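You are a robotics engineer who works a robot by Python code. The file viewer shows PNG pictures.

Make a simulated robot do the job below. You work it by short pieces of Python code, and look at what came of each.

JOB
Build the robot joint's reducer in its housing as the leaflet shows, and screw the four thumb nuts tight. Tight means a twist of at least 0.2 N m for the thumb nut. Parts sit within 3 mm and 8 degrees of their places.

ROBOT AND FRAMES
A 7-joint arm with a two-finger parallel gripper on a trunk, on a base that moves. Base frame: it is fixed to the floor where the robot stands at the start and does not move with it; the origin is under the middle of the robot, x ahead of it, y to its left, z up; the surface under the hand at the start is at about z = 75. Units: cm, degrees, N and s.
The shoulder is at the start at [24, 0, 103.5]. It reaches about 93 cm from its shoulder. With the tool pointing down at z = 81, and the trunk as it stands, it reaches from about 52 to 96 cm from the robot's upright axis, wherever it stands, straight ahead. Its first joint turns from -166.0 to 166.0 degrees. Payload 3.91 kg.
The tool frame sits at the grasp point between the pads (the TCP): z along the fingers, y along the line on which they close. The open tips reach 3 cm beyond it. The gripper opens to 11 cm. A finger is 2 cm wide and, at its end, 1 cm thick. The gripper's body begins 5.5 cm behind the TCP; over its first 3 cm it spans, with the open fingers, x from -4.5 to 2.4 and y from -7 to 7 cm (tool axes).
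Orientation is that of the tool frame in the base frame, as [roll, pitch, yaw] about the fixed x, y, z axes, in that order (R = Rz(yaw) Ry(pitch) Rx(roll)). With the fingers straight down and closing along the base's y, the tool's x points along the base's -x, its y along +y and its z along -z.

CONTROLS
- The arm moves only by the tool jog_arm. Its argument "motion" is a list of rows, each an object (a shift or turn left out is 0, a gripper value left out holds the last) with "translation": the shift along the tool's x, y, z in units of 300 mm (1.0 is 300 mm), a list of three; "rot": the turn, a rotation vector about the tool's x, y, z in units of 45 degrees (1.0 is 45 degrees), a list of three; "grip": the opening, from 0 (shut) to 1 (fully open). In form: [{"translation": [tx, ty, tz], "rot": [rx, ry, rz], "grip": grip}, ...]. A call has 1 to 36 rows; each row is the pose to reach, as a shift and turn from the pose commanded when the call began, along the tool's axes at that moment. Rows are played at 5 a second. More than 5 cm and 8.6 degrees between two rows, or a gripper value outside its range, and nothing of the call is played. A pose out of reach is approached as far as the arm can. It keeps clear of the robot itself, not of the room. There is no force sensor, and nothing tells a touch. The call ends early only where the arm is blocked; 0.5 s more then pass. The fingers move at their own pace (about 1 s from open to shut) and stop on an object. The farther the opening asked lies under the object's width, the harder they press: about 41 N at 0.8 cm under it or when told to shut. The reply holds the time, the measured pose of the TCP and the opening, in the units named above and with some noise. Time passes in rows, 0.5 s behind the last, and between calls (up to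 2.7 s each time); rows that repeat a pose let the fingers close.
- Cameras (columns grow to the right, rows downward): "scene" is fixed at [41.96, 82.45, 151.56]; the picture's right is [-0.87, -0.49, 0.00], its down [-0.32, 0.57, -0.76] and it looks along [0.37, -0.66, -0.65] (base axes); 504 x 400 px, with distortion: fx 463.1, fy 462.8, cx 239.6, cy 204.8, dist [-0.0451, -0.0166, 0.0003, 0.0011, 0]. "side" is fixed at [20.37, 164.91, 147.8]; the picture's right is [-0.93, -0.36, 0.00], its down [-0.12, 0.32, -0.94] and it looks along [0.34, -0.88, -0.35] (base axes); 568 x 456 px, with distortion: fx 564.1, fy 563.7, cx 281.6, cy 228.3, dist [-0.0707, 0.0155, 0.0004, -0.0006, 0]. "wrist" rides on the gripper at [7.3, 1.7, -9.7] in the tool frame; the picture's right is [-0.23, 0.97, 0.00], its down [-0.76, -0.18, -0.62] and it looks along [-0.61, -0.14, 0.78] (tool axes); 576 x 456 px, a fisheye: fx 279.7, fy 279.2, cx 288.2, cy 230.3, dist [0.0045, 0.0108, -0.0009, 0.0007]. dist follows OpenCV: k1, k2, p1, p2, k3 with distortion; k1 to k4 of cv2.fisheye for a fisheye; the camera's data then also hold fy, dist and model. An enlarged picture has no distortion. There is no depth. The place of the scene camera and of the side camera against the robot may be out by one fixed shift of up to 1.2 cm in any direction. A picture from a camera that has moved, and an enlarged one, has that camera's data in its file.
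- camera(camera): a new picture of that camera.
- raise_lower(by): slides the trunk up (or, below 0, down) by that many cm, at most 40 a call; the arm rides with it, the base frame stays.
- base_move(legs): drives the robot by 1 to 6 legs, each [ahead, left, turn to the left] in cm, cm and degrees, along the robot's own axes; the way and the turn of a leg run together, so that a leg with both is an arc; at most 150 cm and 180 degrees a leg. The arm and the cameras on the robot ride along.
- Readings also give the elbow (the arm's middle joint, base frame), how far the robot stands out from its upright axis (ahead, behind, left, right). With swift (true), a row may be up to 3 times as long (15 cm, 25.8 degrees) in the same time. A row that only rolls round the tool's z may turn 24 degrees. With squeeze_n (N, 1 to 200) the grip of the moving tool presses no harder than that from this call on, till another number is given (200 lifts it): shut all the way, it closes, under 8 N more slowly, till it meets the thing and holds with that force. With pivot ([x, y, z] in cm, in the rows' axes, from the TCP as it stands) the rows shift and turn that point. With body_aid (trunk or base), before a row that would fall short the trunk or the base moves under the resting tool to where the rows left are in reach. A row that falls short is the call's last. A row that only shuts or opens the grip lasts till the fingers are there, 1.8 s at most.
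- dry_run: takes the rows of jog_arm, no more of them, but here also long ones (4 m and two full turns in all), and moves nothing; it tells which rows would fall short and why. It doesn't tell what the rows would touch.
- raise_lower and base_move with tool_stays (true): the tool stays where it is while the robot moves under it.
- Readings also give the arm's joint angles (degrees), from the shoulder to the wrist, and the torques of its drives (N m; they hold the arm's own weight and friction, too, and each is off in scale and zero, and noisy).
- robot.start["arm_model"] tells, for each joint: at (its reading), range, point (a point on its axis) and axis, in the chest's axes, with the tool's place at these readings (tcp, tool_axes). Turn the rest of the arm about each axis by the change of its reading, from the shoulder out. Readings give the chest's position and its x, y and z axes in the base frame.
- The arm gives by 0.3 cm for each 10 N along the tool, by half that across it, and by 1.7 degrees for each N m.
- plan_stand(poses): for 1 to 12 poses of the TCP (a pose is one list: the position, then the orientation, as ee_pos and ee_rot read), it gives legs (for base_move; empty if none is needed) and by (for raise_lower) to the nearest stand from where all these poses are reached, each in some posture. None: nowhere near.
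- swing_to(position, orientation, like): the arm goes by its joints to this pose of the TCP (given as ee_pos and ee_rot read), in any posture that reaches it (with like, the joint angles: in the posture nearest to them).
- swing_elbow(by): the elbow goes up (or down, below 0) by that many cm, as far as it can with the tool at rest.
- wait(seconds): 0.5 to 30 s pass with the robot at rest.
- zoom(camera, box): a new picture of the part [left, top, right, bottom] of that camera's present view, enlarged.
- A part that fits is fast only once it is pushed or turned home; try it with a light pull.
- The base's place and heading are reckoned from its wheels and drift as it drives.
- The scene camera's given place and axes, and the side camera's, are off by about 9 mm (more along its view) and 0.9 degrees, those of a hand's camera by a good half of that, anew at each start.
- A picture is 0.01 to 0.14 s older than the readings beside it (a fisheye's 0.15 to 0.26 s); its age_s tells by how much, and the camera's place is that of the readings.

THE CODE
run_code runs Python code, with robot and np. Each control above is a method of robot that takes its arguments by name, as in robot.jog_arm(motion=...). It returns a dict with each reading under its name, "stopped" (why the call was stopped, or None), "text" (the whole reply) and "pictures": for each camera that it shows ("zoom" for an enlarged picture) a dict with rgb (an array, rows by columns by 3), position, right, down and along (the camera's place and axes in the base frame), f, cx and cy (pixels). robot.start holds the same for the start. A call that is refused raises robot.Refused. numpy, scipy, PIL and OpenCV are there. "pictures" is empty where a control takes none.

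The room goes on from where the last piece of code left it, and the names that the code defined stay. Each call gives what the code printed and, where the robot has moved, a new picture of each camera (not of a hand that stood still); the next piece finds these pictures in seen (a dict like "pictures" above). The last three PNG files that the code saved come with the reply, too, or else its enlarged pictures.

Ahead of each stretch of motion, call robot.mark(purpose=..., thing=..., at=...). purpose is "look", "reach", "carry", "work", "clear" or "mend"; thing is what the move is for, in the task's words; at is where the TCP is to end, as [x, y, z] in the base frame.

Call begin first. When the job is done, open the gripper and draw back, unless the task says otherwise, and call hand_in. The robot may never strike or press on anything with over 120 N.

Request:
begin()

```text
The code runs in /workdir/runs/start0.
time_s: 0.0
ee_pos: [51.69, 20.76, 109.58]
ee_rot: [180.0, -0.1, 180.0]
opening: 11.02
joint angles: [25.6, 106.3, -55.5, 117.2, -57.8, 110.9, -77.2]
joint torques: [0.42, 11.36, 6.96, -2.88, 0.0, 0.11, 0.14]
elbow: [55.73, -12.3, 115.61]
trunk travel left (down, up): [-55.0, 13.2]
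robot x, y, heading: [0.07, -0.11, -0.4]
stands out: [63.0, 34.0, 34.0, 34.0]
chest position: [14.08, -0.03, 103.51]
chest axes: [[1.0, 0.0, 0.0], [0.0, 1.0, 0.0], [0.0, 0.0, 1.0]]
at 0 s; pictures: scene, wrist, side
```

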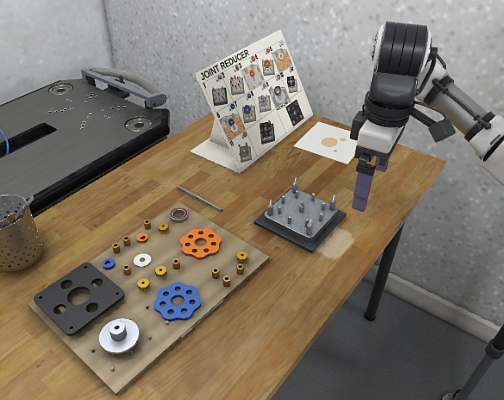

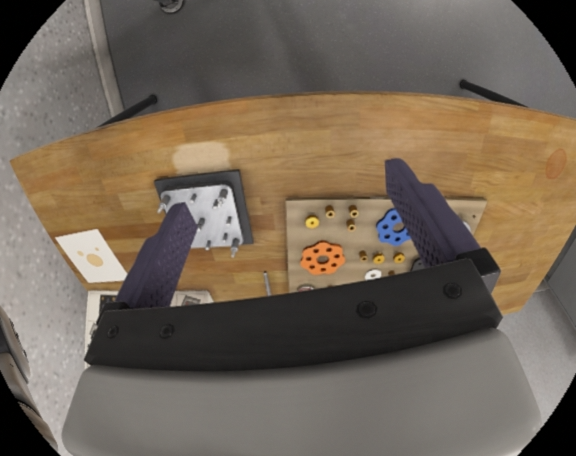

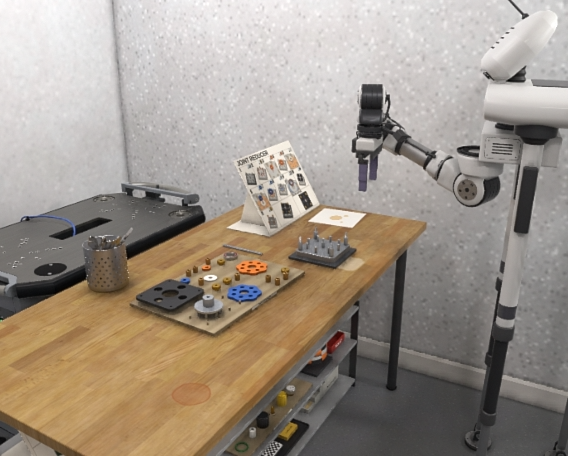

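```python
print({k:v for k,v in robot.start.items() if k not in('pictures',)})
from PIL import Image
def save(p,name,scale=1):
    im=Image.fromarray(p['rgb'] if isinstance(p,dict) else p)
    if scale!=1: im=im.resize((int(im.width*scale),int(im.height*scale)),Image.LANCZOS)
    im.save(name)
for k,p in robot.start['pictures'].items(): print(k,{a:b for a,b in p.items() if a!='rgb'})
r=robot.zoom(camera='scene',box=[185,25,325,175]); print(r['text']); p=r['pictures']['zoom']; print(p['rgb'].shape,{a:b for a,b in p.items() if a!='rgb'});save(p,'a.png')
r=robot.zoom(camera='scene',box=[20,200,280,395]);save(r['pictures']['zoom'],'b.png')
r=robot.zoom(camera='scene',box=[245,170,355,260]);save(r['pictures']['zoom'],'c.png')
```

```text
{'stopped': None, 'text': 'time_s: 0.0\nee_pos: [51.69, 20.76, 109.58]\nee_rot: [180.0, -0.1, 180.0]\nopening: 11.02\njoint angles: [25.6, 106.3, -55.5, 117.2, -57.8, 110.9, -77.2]\njoint torques: [0.42, 11.36, 6.96, -2.88, 0.0, 0.11, 0.14]\nelbow: [55.73, -12.3, 115.61]\ntrunk travel left (down, up): [-55.0, 13.2]\nrobot x, y, heading: [0.07, -0.11, -0.4]\nstands out: [63.0, 34.0, 34.0, 34.0]\nchest position: [14.08, -0.03, 103.51]\nchest axes: [[1.0, 0.0, 0.0], [0.0, 1.0, 0.0], [0.0, 0.0, 1.0]]', 'time_s': 0.0, 'ee_pos': [51.69, 20.76, 109.58], 'ee_rot': [180.0, -0.1, 180.0], 'opening': 11.02, 'joint angles': [25.6, 106.3, -55.5, 117.2, -57.8, 110.9, -77.2], 'joint torques': [0.42, 11.36, 6.96, -2.88, 0.0, 0.11, 0.14], 'elbow': [55.73, -12.3, 115.61], 'trunk travel left (down, up)': [-55.0, 13.2], 'robot x, y, heading': [0.07, -0.11, -0.4], 'stands out': [63.0, 34.0, 34.0, 34.0], 'chest position': [14.08, -0.03, 103.51], 'chest axes': [[1.0, 0.0, 0.0], [0.0, 1.0, 0.0], [0.0, 0.0, 1.0]], 'arm_model': {'at': [25.6, 106.26, -55.47, 117.21, -57.81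, 110.85, -77.22], 'range': [[-164.0, 164.0], [-66.0, 124.0], [-147.0, 147.0], [2.0, 147.0], [-164.0, 164.0], [-115.0, 115.0], [-172.0, 172.0]], 'point': [[10.0, 0.0, 10.0], [10.0, 0.0, 0.0], [19.35, -4.48, 3.02], [41.92, -12.07, 12.0], [42.6, -1.56, 17.86], [37.54, 20.75, 26.57], [37.54, 20.75, 19.57]], 'axis': [[0.0, 0.0, -1.0], [-0.4321, -0.9018, 0.0], [0.8657, -0.4148, 0.28], [-0.453, -0.4115, 0.7908], [-0.2066, 0.9114, 0.3559], [-0.9753, -0.221, 0.0], [0.0, 0.0, -1.0]], 'slides': [False, False, False, False, False, False, False], 'tcp': [37.54, 20.75, 6.07], 'tool_axes': [[-1.0, 0.0002, 0.0], [0.0002, 1.0, 0.0], [0.0, 0.0, -1.0]]}}
scene {'position': array([ 41.96,  82.45, 151.56]), 'right': array([-0.87  , -0.4931,  0.    ]), 'down': array([-0.3204,  0.5653, -0.7601]), 'along': array([ 0.3748, -0.6613, -0.6498]), 'f': 463.1, 'cx': 239.6, 'cy': 204.8, 'fy': 462.8, 'dist': array([-0.0451, -0.0166,  0.0003,  0.0011,  0.    ]), 'model': 'radial', 'age_s': 0.053}
wrist {'position': array([ 44.32,  22.43, 119.29]), 'right': array([ 0.2282,  0.9736, -0.0014]), 'down': array([ 0.7612, -0.1776,  0.6237]), 'along': array([ 0.607 , -0.1434, -0.7817]), 'f': 279.7, 'cx': 288.2, 'cy': 230.3, 'fy': 279.2, 'dist': array([ 0.0045,  0.0108, -0.0009,  0.0007]), 'model': 'fisheye', 'age_s': 0.171}
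side {'position': array([ 20.37, 164.91, 147.8 ]), 'right': array([-0.9324, -0.3614,  0.    ]), 'down': array([-0.1247,  0.3218, -0.9386]), 'along': array([ 0.3392, -0.8751, -0.3451]), 'f': 564.1, 'cx': 281.6, 'cy': 228.3, 'fy': 563.7, 'dist': array([-0.0707,  0.0155,  0.0004, -0.0006,  0.    ]), 'model': 'radial', 'age_s': 0.08}
2.61 times; it has an f, cx and cy of its own
(396, 504, 3) {'position': array([ 41.96,  82.45, 151.56]), 'right': array([-0.87  , -0.4931,  0.    ]), 'down': array([-0.3204,  0.5653, -0.7601]), 'along': array([ 0.3748, -0.6613, -0.6498]), 'f': 1207.6, 'cx': 211.6, 'cy': 473.3, 'age_s': 0.053}
at 0 s; pictures: a.png, b.png, c.png
```

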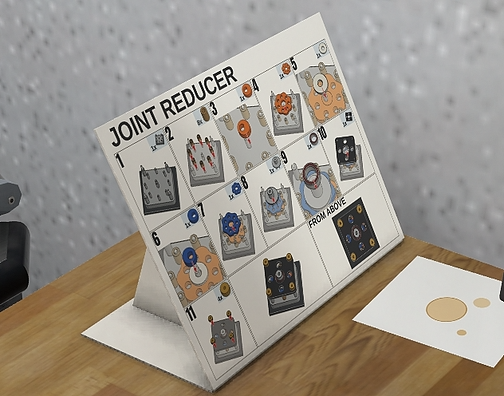

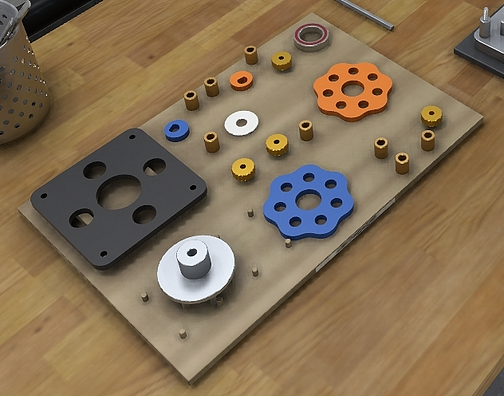

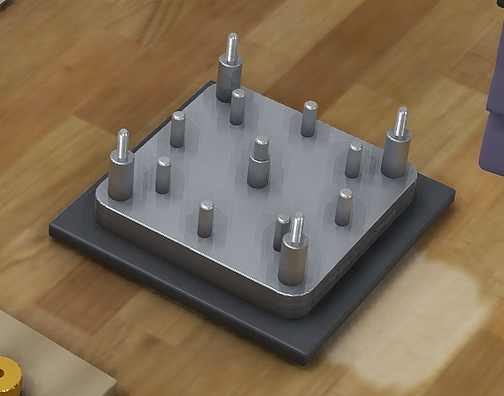

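```python
import cv2
def zoom(cam,box):
    r=robot.zoom(camera=cam,box=list(map(float,box))); return r['pictures']['zoom']
z1=zoom('scene',[205,70,265,130]); print(z1['rgb'].shape,z1['f']); save(z1,'a.png',2)
z2=zoom('scene',[240,35,305,100]); save(z2,'b.png',2)
z3=zoom('scene',[225,100,310,170]); save(z3,'c.png',2)
```

```text
(396, 504, 3) 3025.9
at 0 s; pictures: a.png, b.png, c.png
```

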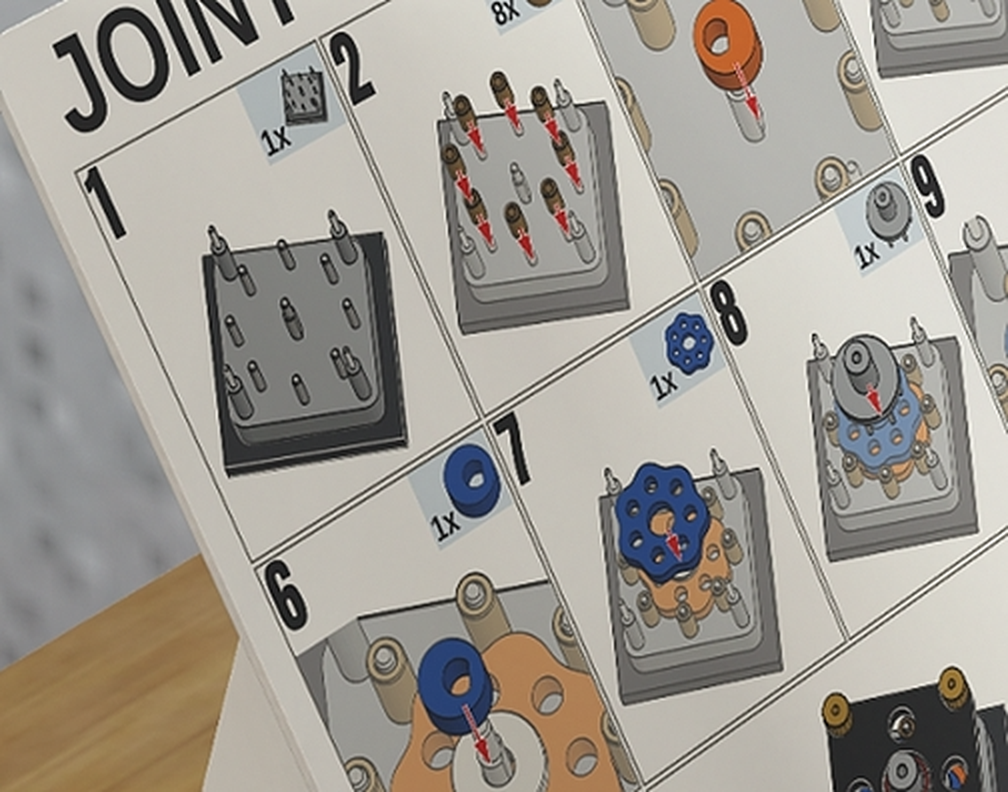

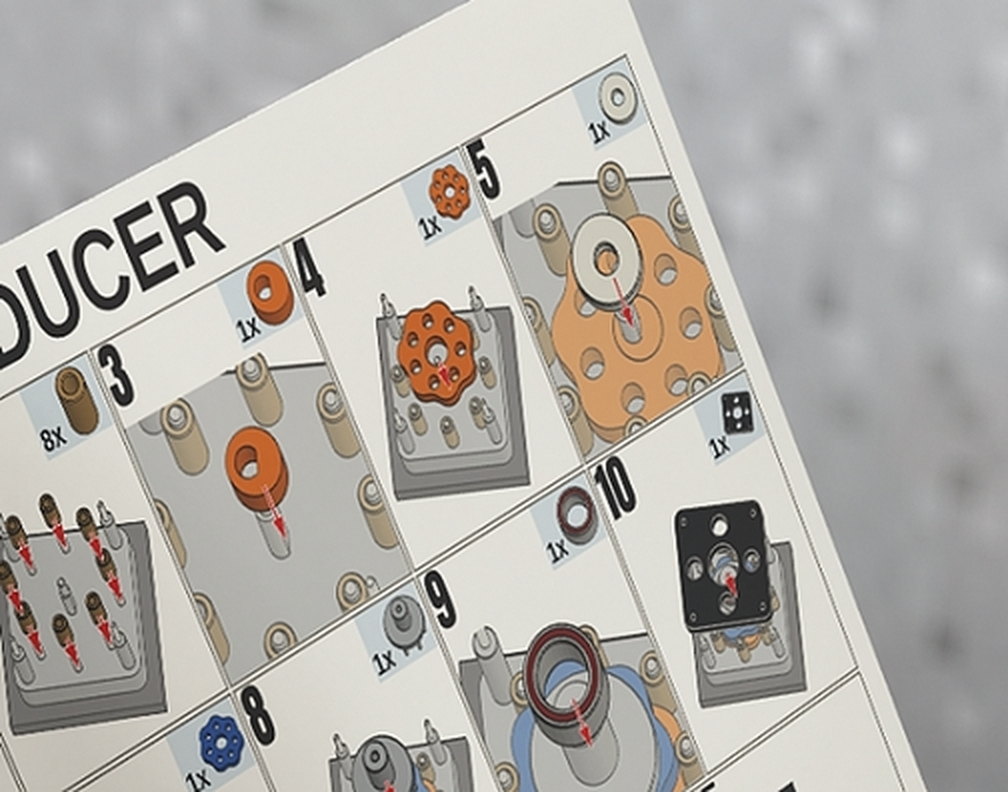

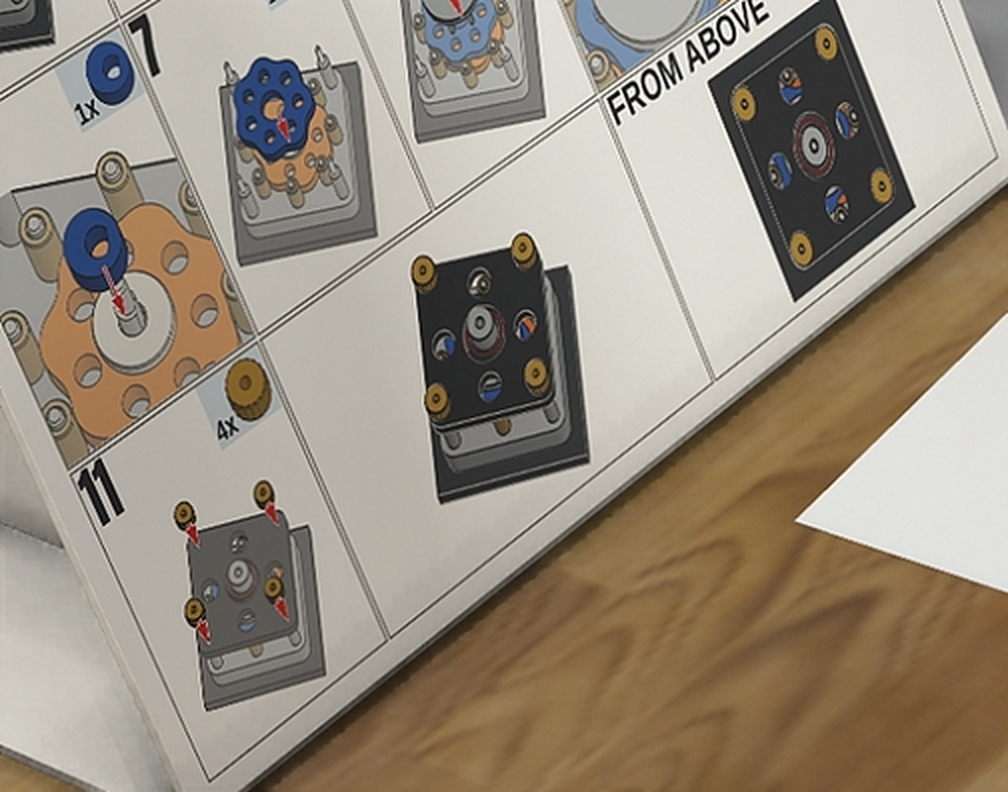

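```python
z1=zoom('scene',[125,205,209,272]); save(z1,'a.png',2)
z2=zoom('scene',[95,230,179,297]); save(z2,'b.png',2)
z3=zoom('scene',[80,300,164,367]); save(z3,'c.png',2)
```

```text
at 0 s; pictures: a.png, b.png, c.png
```

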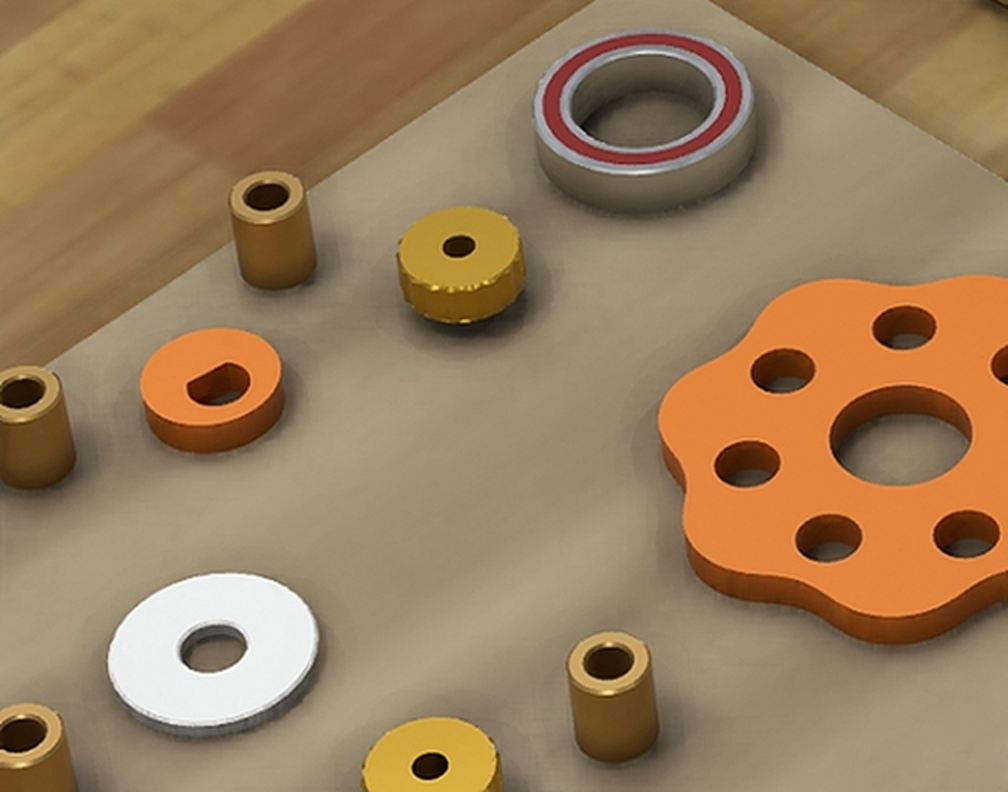

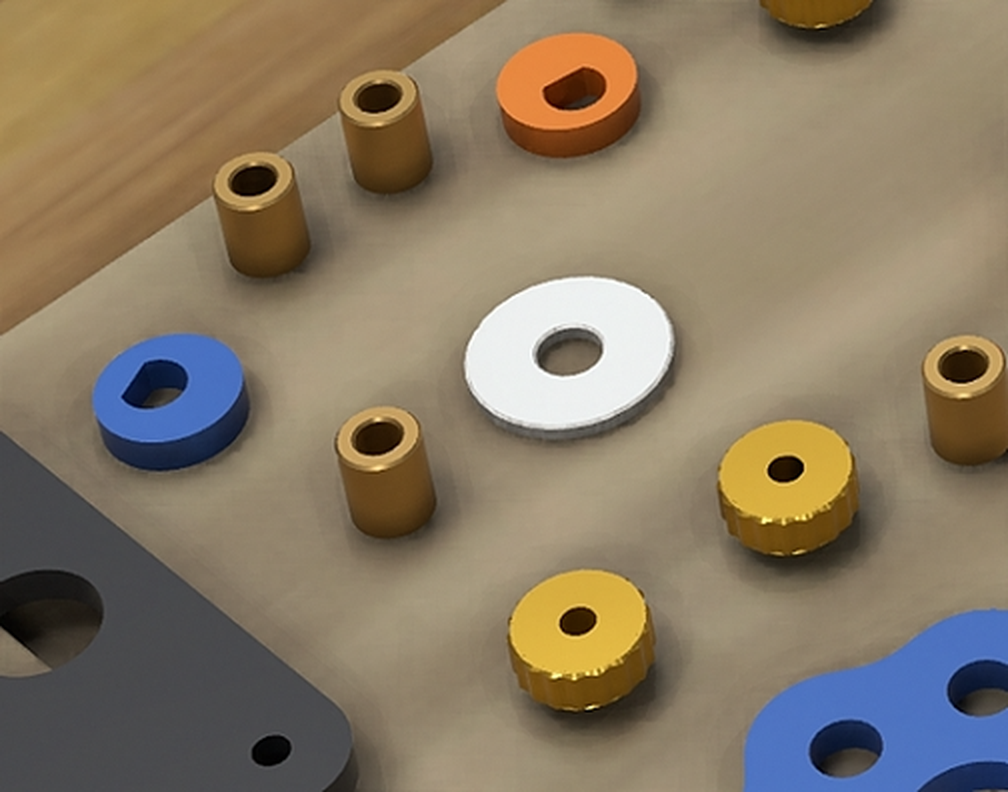

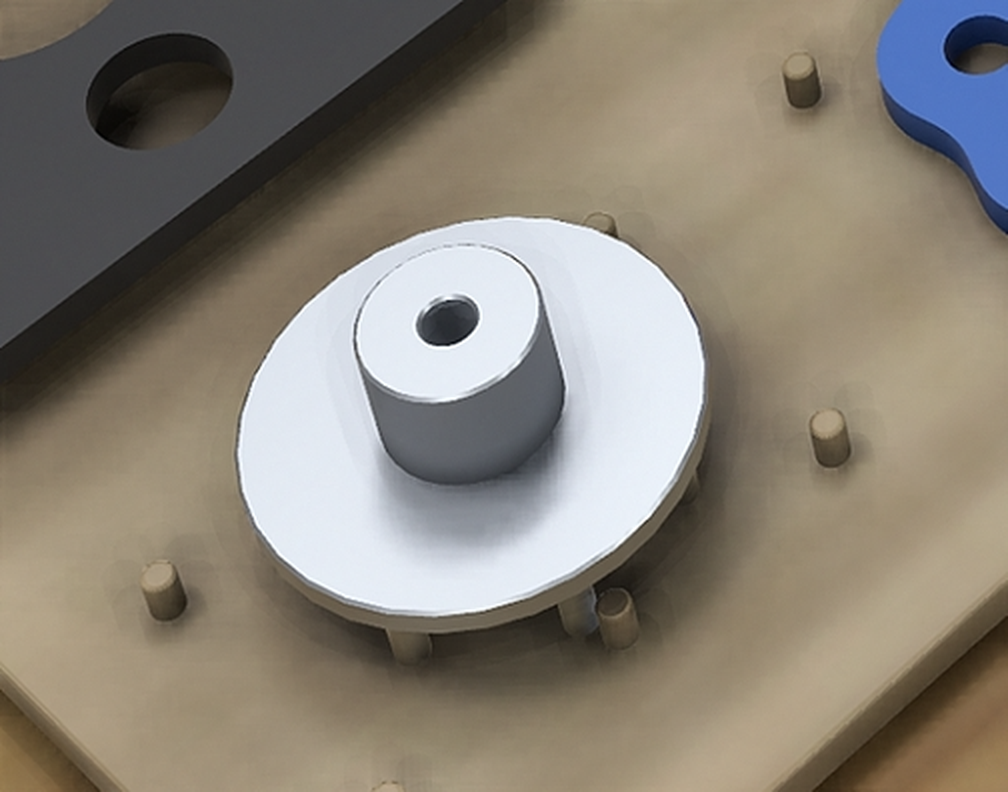

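```python
z1=zoom('wrist',[152,165,262,260]); save(z1,'a.png',2);print({a:b for a,b in z1.items() if a!='rgb'})
z2=zoom('wrist',[285,195,425,295]); save(z2,'b.png',2)
z3=zoom('side',[280,218,370,280]); save(z3,'c.png',2)
```

```text
{'position': array([ 44.32,  22.43, 119.29]), 'right': array([ 0.2282,  0.9736, -0.0014]), 'down': array([ 0.7612, -0.1776,  0.6237]), 'along': array([ 0.607 , -0.1434, -0.7817]), 'f': 1294.6, 'cx': 697.4, 'cy': 380.4, 'age_s': 0.171}
at 0 s; pictures: a.png, b.png, c.png
```

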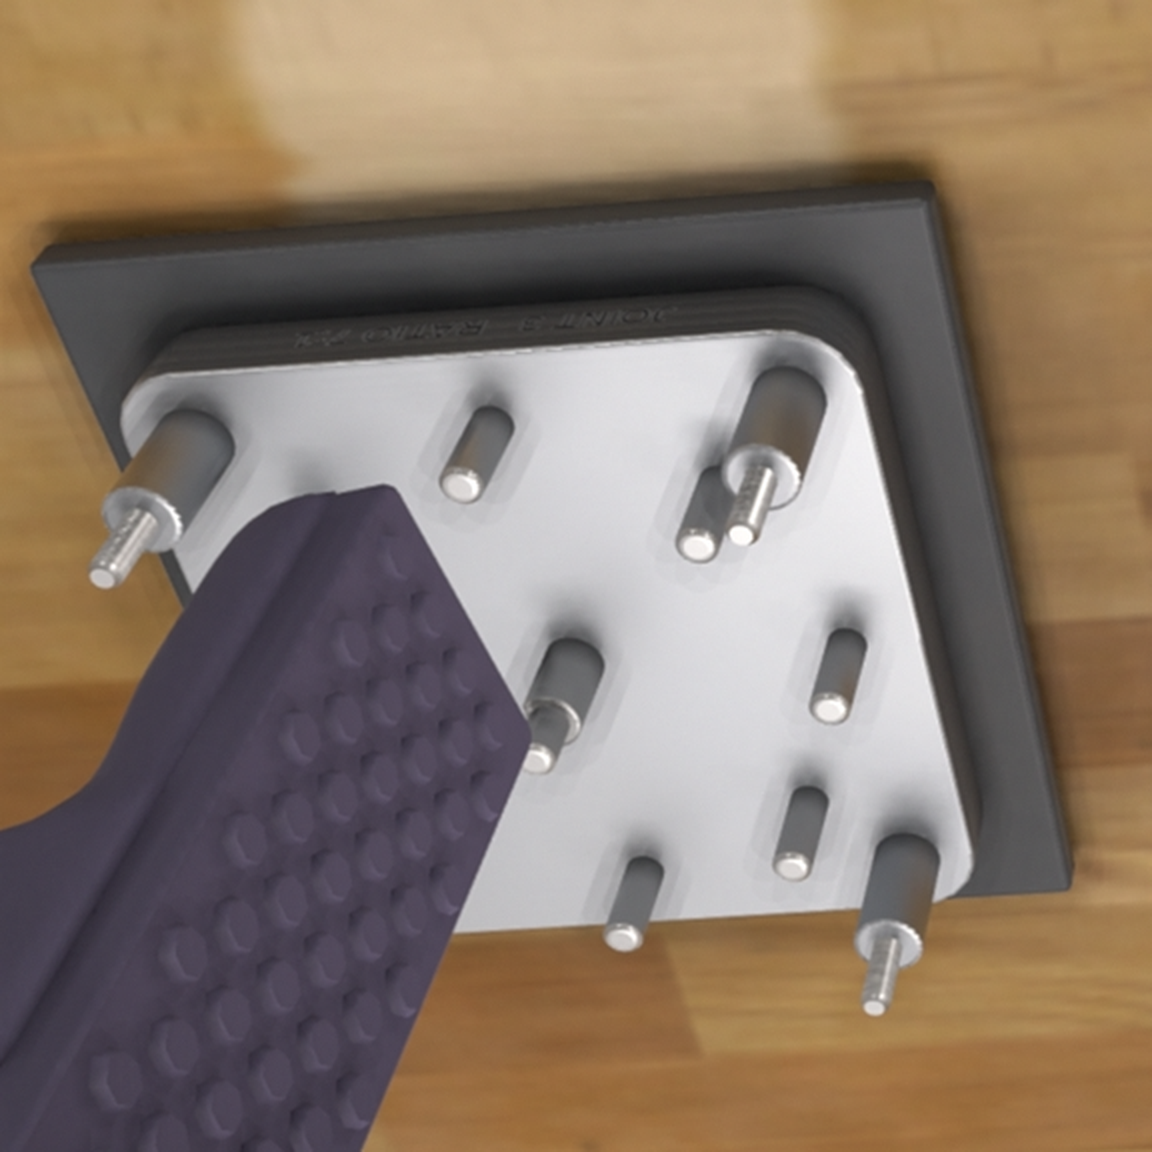

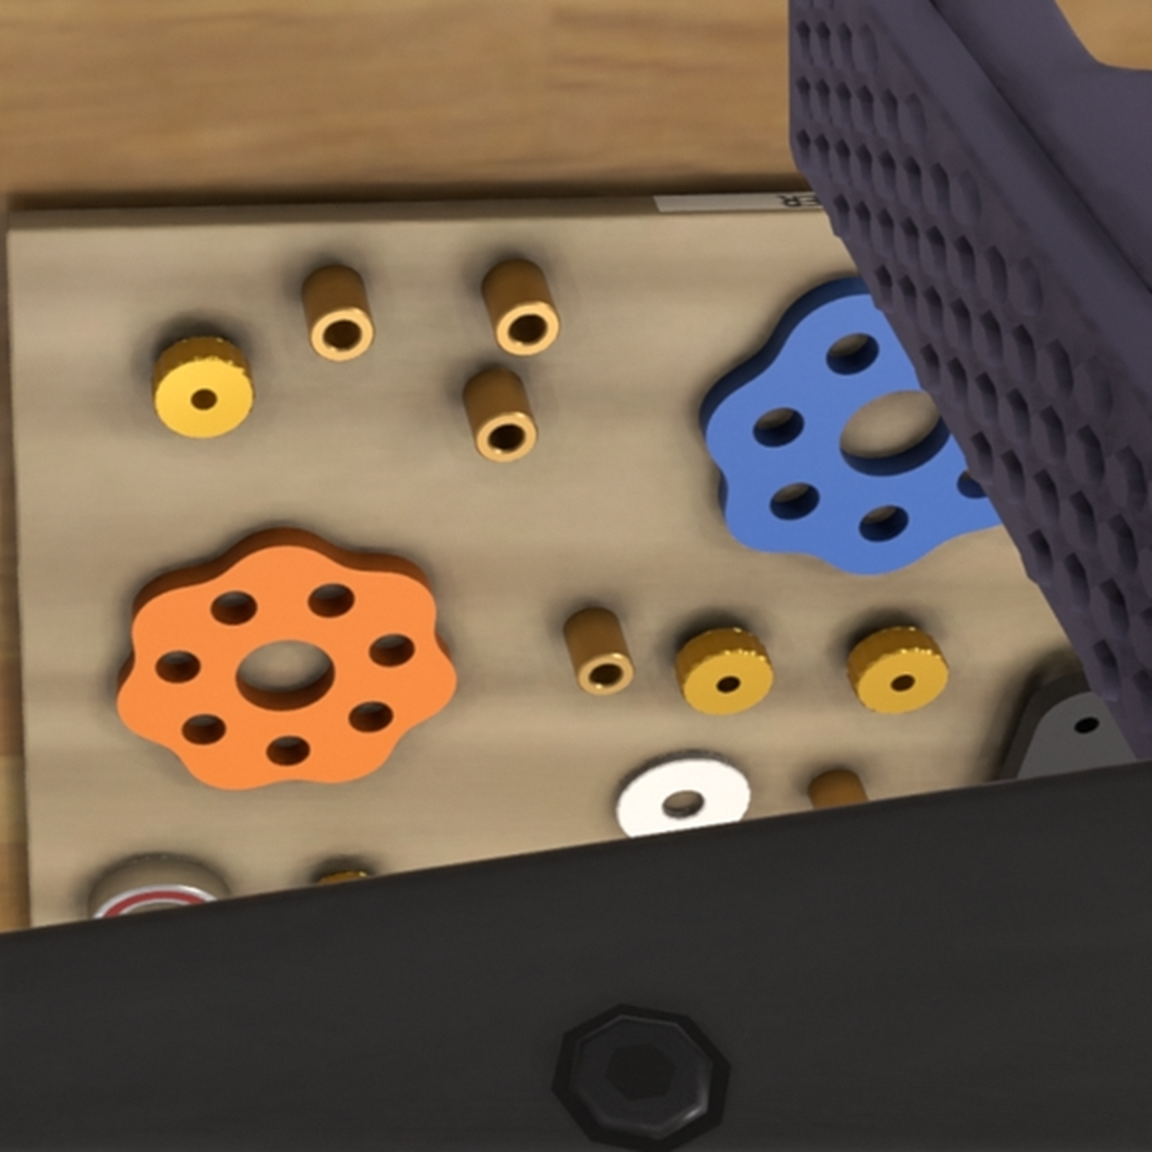

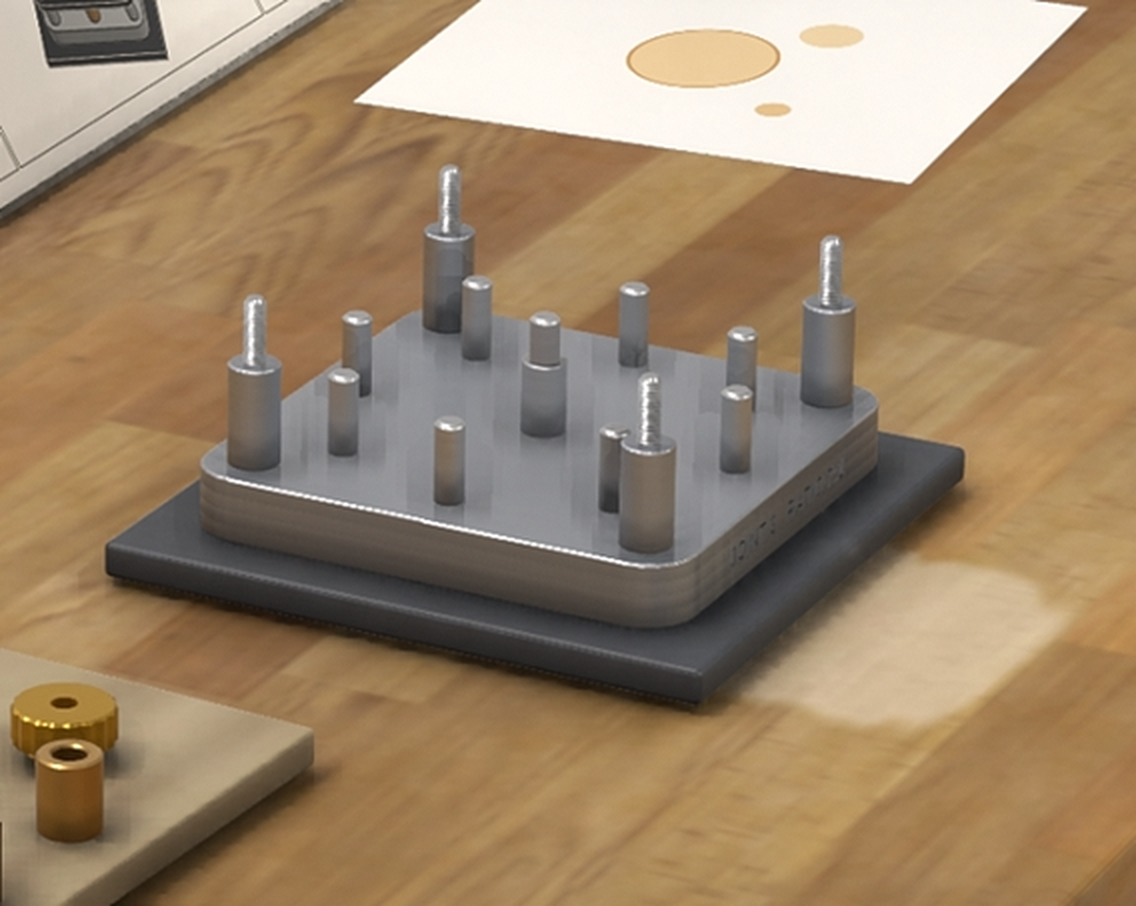

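```python
z1=zoom('side',[130,262,225,338]); save(z1,'a.png',2)
z2=zoom('side',[175,245,270,321]); save(z2,'b.png',2)
z3=zoom('side',[215,240,310,316]); save(z3,'c.png',2)
```

```text
at 0 s; pictures: a.png, b.png, c.png
```

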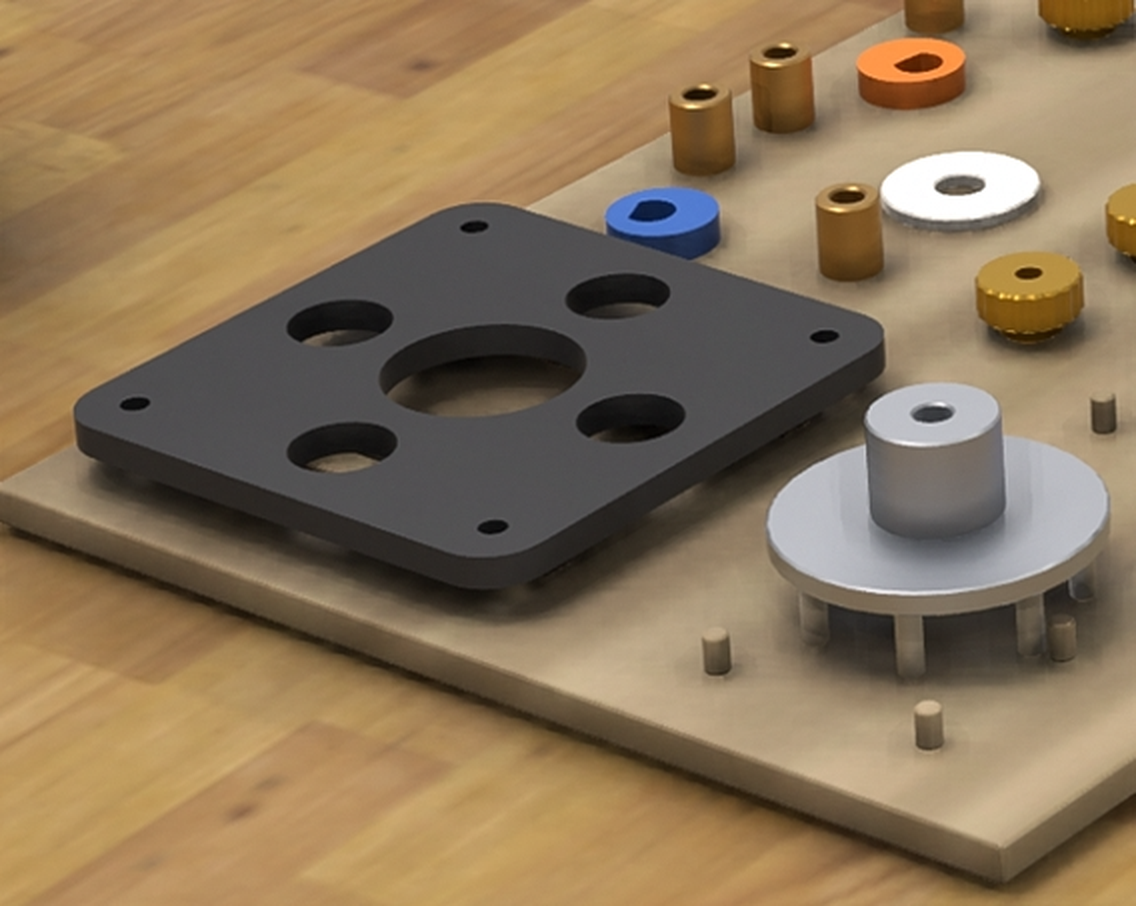

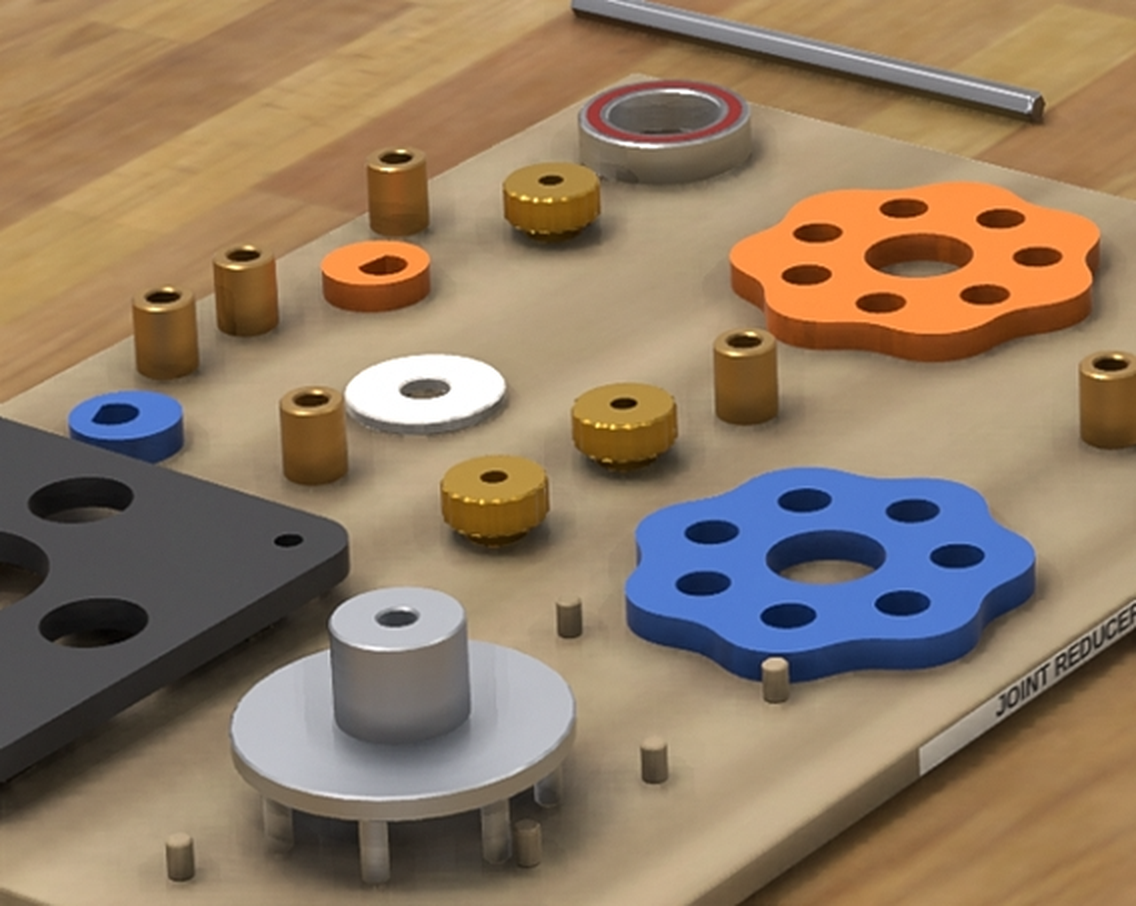

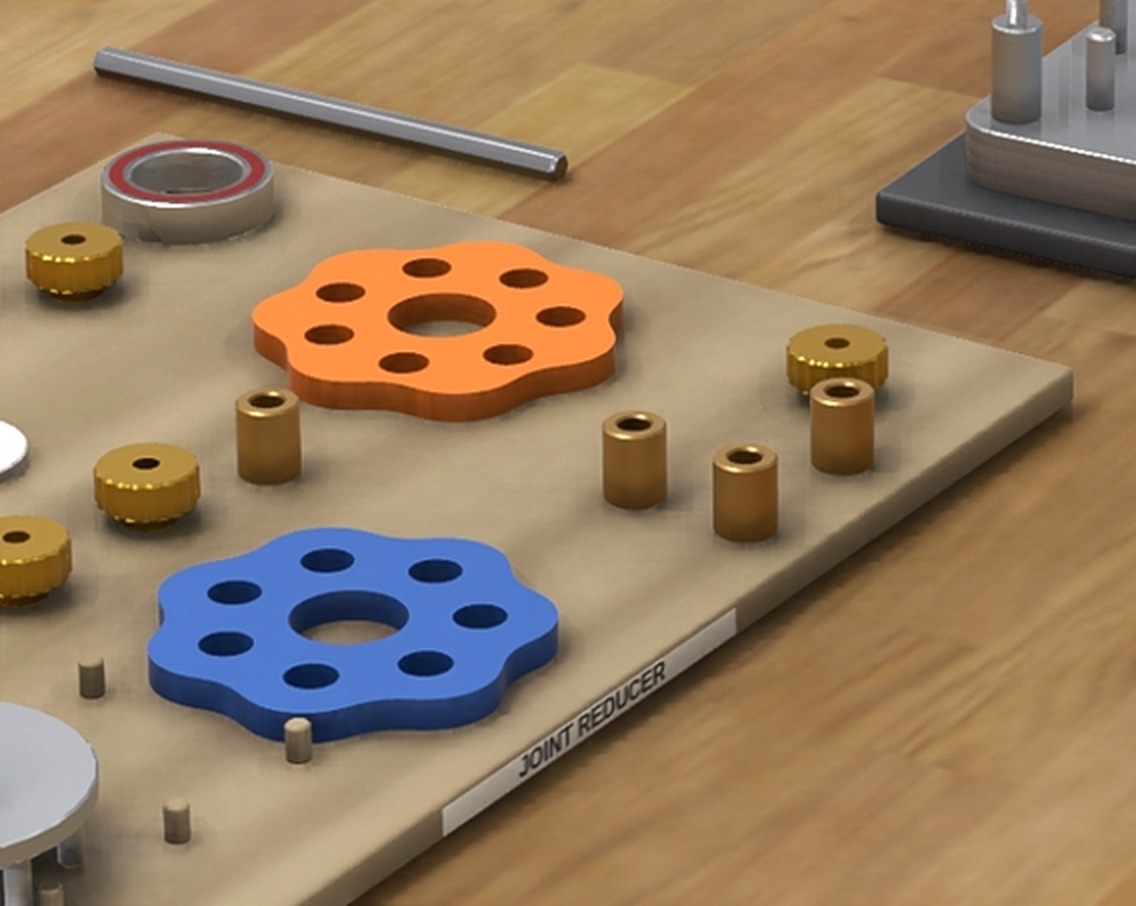

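```python
from scipy.spatial.transform import Rotation as Ro
from scipy.optimize import least_squares
from scipy import ndimage as ndi
np.set_printoptions(precision=3,suppress=True,linewidth=160)
def camR(p): 
    M=np.array([p['right'],p['down'],p['along']]).T
    u,s,vt=np.linalg.svd(M); return u@vt
Z={}
Z['s_h']=zoom('scene',[245,170,355,260]); Z['s_a']=zoom('scene',[125,205,209,272]); Z['s_b']=zoom('scene',[95,230,179,297]); Z['s_c']=zoom('scene',[80,300,164,367]); Z['s_all']=zoom('scene',[20,200,280,395])
Z['w_h']=zoom('wrist',[152,165,262,260]); Z['w_b']=zoom('wrist',[285,195,425,295])
Z['d_h']=zoom('side',[280,218,370,280]); Z['d_a']=zoom('side',[130,262,225,338]); Z['d_b']=zoom('side',[175,245,270,321]); Z['d_c']=zoom('side',[215,240,310,316])
obs=[]
def add(k,sc,**pts):
    for n,(u,v) in pts.items(): obs.append((k,n,np.array([(u+.5)/sc-.5,(v+.5)/sc-.5])))
add('s_h',1,Sa=(232,35),Sb=(403,109),Sc=(300,215),Sd=(124,130),p0=(238,92),p1=(311,104),p2=(355,145),p3=(344,192),p4=(283,217),p5=(206,204),p6=(163,160),p7=(178,114),sh=(261,139))
add('d_h',2,Sa=(449,168),Sb=(831,239),Sc=(649,376),Sd=(254,298),p0=(477,281),p1=(634,287),p2=(742,332),p3=(736,390),p4=(612,431),p5=(449,421),p6=(343,373),p7=(356,315),sh=(545,318))
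add('w_h',2,Sb=(103,578),Sc=(742,535),Sd=(874,1007),p3=(460,486),p4=(696,546),p5=(830,707),p6=(792,866),p7=(622,937),sh=(537,760))
add('w_b',2,n0=(203,399),r0=(342,334),r1=(527,328),r2=(505,437),r3=(605,674),n1=(728,684),n2=(902,683),wa=(684,803),od=(285,675),c0=(1086,725))
add('d_c',2,n0=(837,343),r0=(842,389),r1=(744,455),r2=(634,423),r3=(267,400),n1=(146,464),od=(442,314),bd=(349,616),be=(187,171),n3=(73,239))
add('d_b',2,n1=(624,403),n2=(494,477),wa=(425,389),r3=(744,340),r4=(312,399),r5=(164,297),r6=(244,255),r7=(397,158),n3=(551,180),c0=(289,541),hub=(397,616),be=(665,111),od=(919,254),bd=(825,556))
add('d_a',2,c0=(824,336),c1=(474,227),c2=(135,403),c3=(493,526),hub=(932,412))
add('s_a',2,r7=(267,195),n3=(459,246),be=(643,102),od=(901,435),wa=(213,646),r3=(609,662),n1=(430,766))
add('s_b',2,r5=(254,180),r6=(378,97),r4=(378,437),n1=(785,468),n2=(578,621),c0=(271,750),r3=(962,365),wa=(570,351))
add('s_c',2,hub=(448,320))
add('s_all',1,n0=(431,112),r0=(428,135),r1=(402,157),r2=(381,142),bd=(308,199),c1=(133,136),c2=(44,196),c3=(104,253))
names=sorted({o[1] for o in obs})
def proj0(p,X,R=None,C=None):
    R=camR(p) if R is None else R; C=p['position'] if C is None else C
    q=(np.asarray(X,float)-C)@R
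    return np.stack([p['f']*q[...,0]/q[...,2]+p['cx'],p['f']*q[...,1]/q[...,2]+p['cy']],-1)
ci={'s':0,'d':1,'w':2}
def res(x):
    out=[]
    cams=x[:18].reshape(3,6); P=x[18:].reshape(-1,3)
    for k,n,uv in obs:
        p=Z[k]; c=cams[ci[k[0]]]
        R=Ro.from_rotvec(np.radians(c[3:])).as_matrix()@camR(p)
        out.append((proj0(p,P[names.index(n)],R,p['position']+c[:3])-uv)/0.6)
    pr=cams/np.array([[.7]*3+[.55]*3,[.7]*3+[.55]*3,[.3]*3+[.3]*3])
    return np.concatenate(out+[pr.ravel()])
x0=np.concatenate([np.zeros(18),np.tile([65,20,78],len(names))])
s=least_squares(res,x0); print(s.x[:18].reshape(3,6)); 
P0=dict(zip(names,s.x[18:].reshape(-1,3)))
for n in names: print(n,P0[n])
rr=s.fun[:-18].reshape(-1,2)*.6; print(rr.std(),np.abs(rr).max())
cam0=s.x[:18].reshape(3,6).copy()
```

```text
[[-0.249  0.302  1.329 -0.461  0.069 -0.404]
 [-0.04  -0.451 -0.026  0.069 -0.06   0.139]
 [ 0.053  0.027 -0.239 -0.137  0.019 -0.02 ]]
Sa [74.877 -6.659 82.375]
Sb [63.879 -5.074 82.388]
Sc [65.506  5.987 82.424]
Sd [76.543  4.235 82.354]
bd [81.645 36.547 76.782]
be [96.598 14.61  77.194]
c0 [92.972 41.829 77.596]
c1 [104.054  39.344  77.403]
c2 [106.12   50.507  77.559]
c3 [95.264 52.652 77.55 ]
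hub [85.713 49.686 80.727]
n0 [75.939 19.474 77.541]
n1 [89.163 32.023 77.448]
n2 [90.242 36.768 77.422]
n3 [97.132 20.318 77.407]
od [86.676 19.974 76.804]
p0 [73.457 -4.825 79.978]
p1 [69.374 -5.832 80.007]
p2 [65.786 -3.575 80.053]
p3 [64.824  0.399 80.018]
p4 [67.007  3.952 79.95 ]
p5 [71.002  5.025 80.007]
p6 [74.603  2.834 79.996]
p7 [75.634 -1.28  79.972]
r0 [74.379 23.123 78.062]
r1 [75.252 27.47  78.029]
r2 [78.489 26.666 77.995]
r3 [87.503 28.638 77.947]
r4 [95.903 35.377 77.888]
r5 [102.397  31.294  77.81 ]
r6 [101.785  28.326  77.828]
r7 [101.143  21.354  77.83 ]
sh [70.204 -0.345 81.019]
wa [95.297 30.849 76.295]
0.2957344735796888 1.2078691938059478
at 0 s; pictures: 025_zoom.png, 026_zoom.png, 027_zoom.png
```

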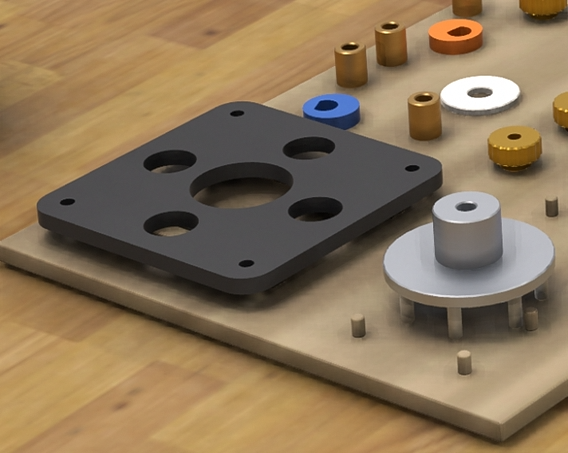

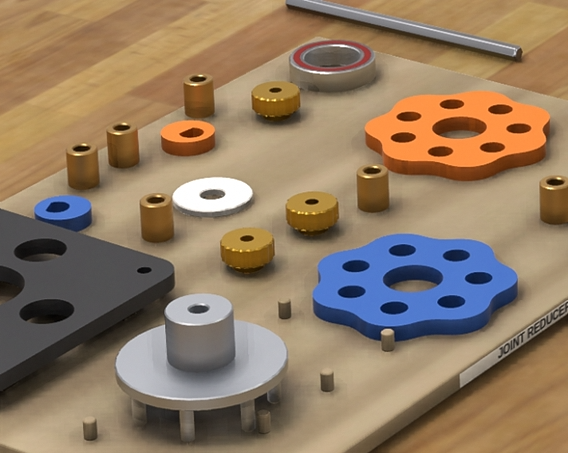

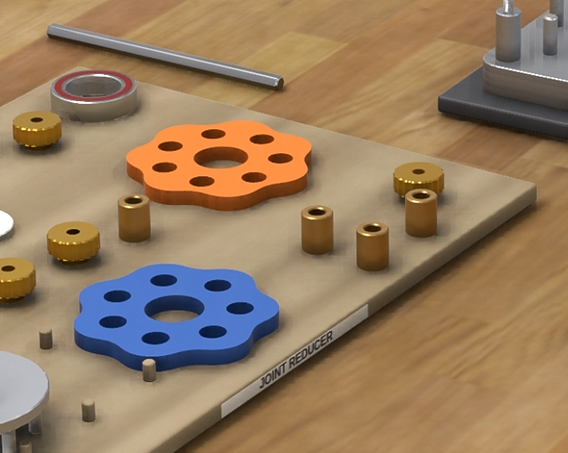

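```python
Z['s_f']=zoom('scene',[325,135,409,220]); save(Z['s_f'],'a.png',2)
Z['d_f']=zoom('side',[325,120,420,200]); save(Z['d_f'],'b.png',2)
Z['w_f']=zoom('wrist',[60,30,520,400]); save(Z['w_f'],'c.png',2);print(Z['w_f']['f'])
```

```text
208.9
at 0 s; pictures: a.png, b.png, c.png
```

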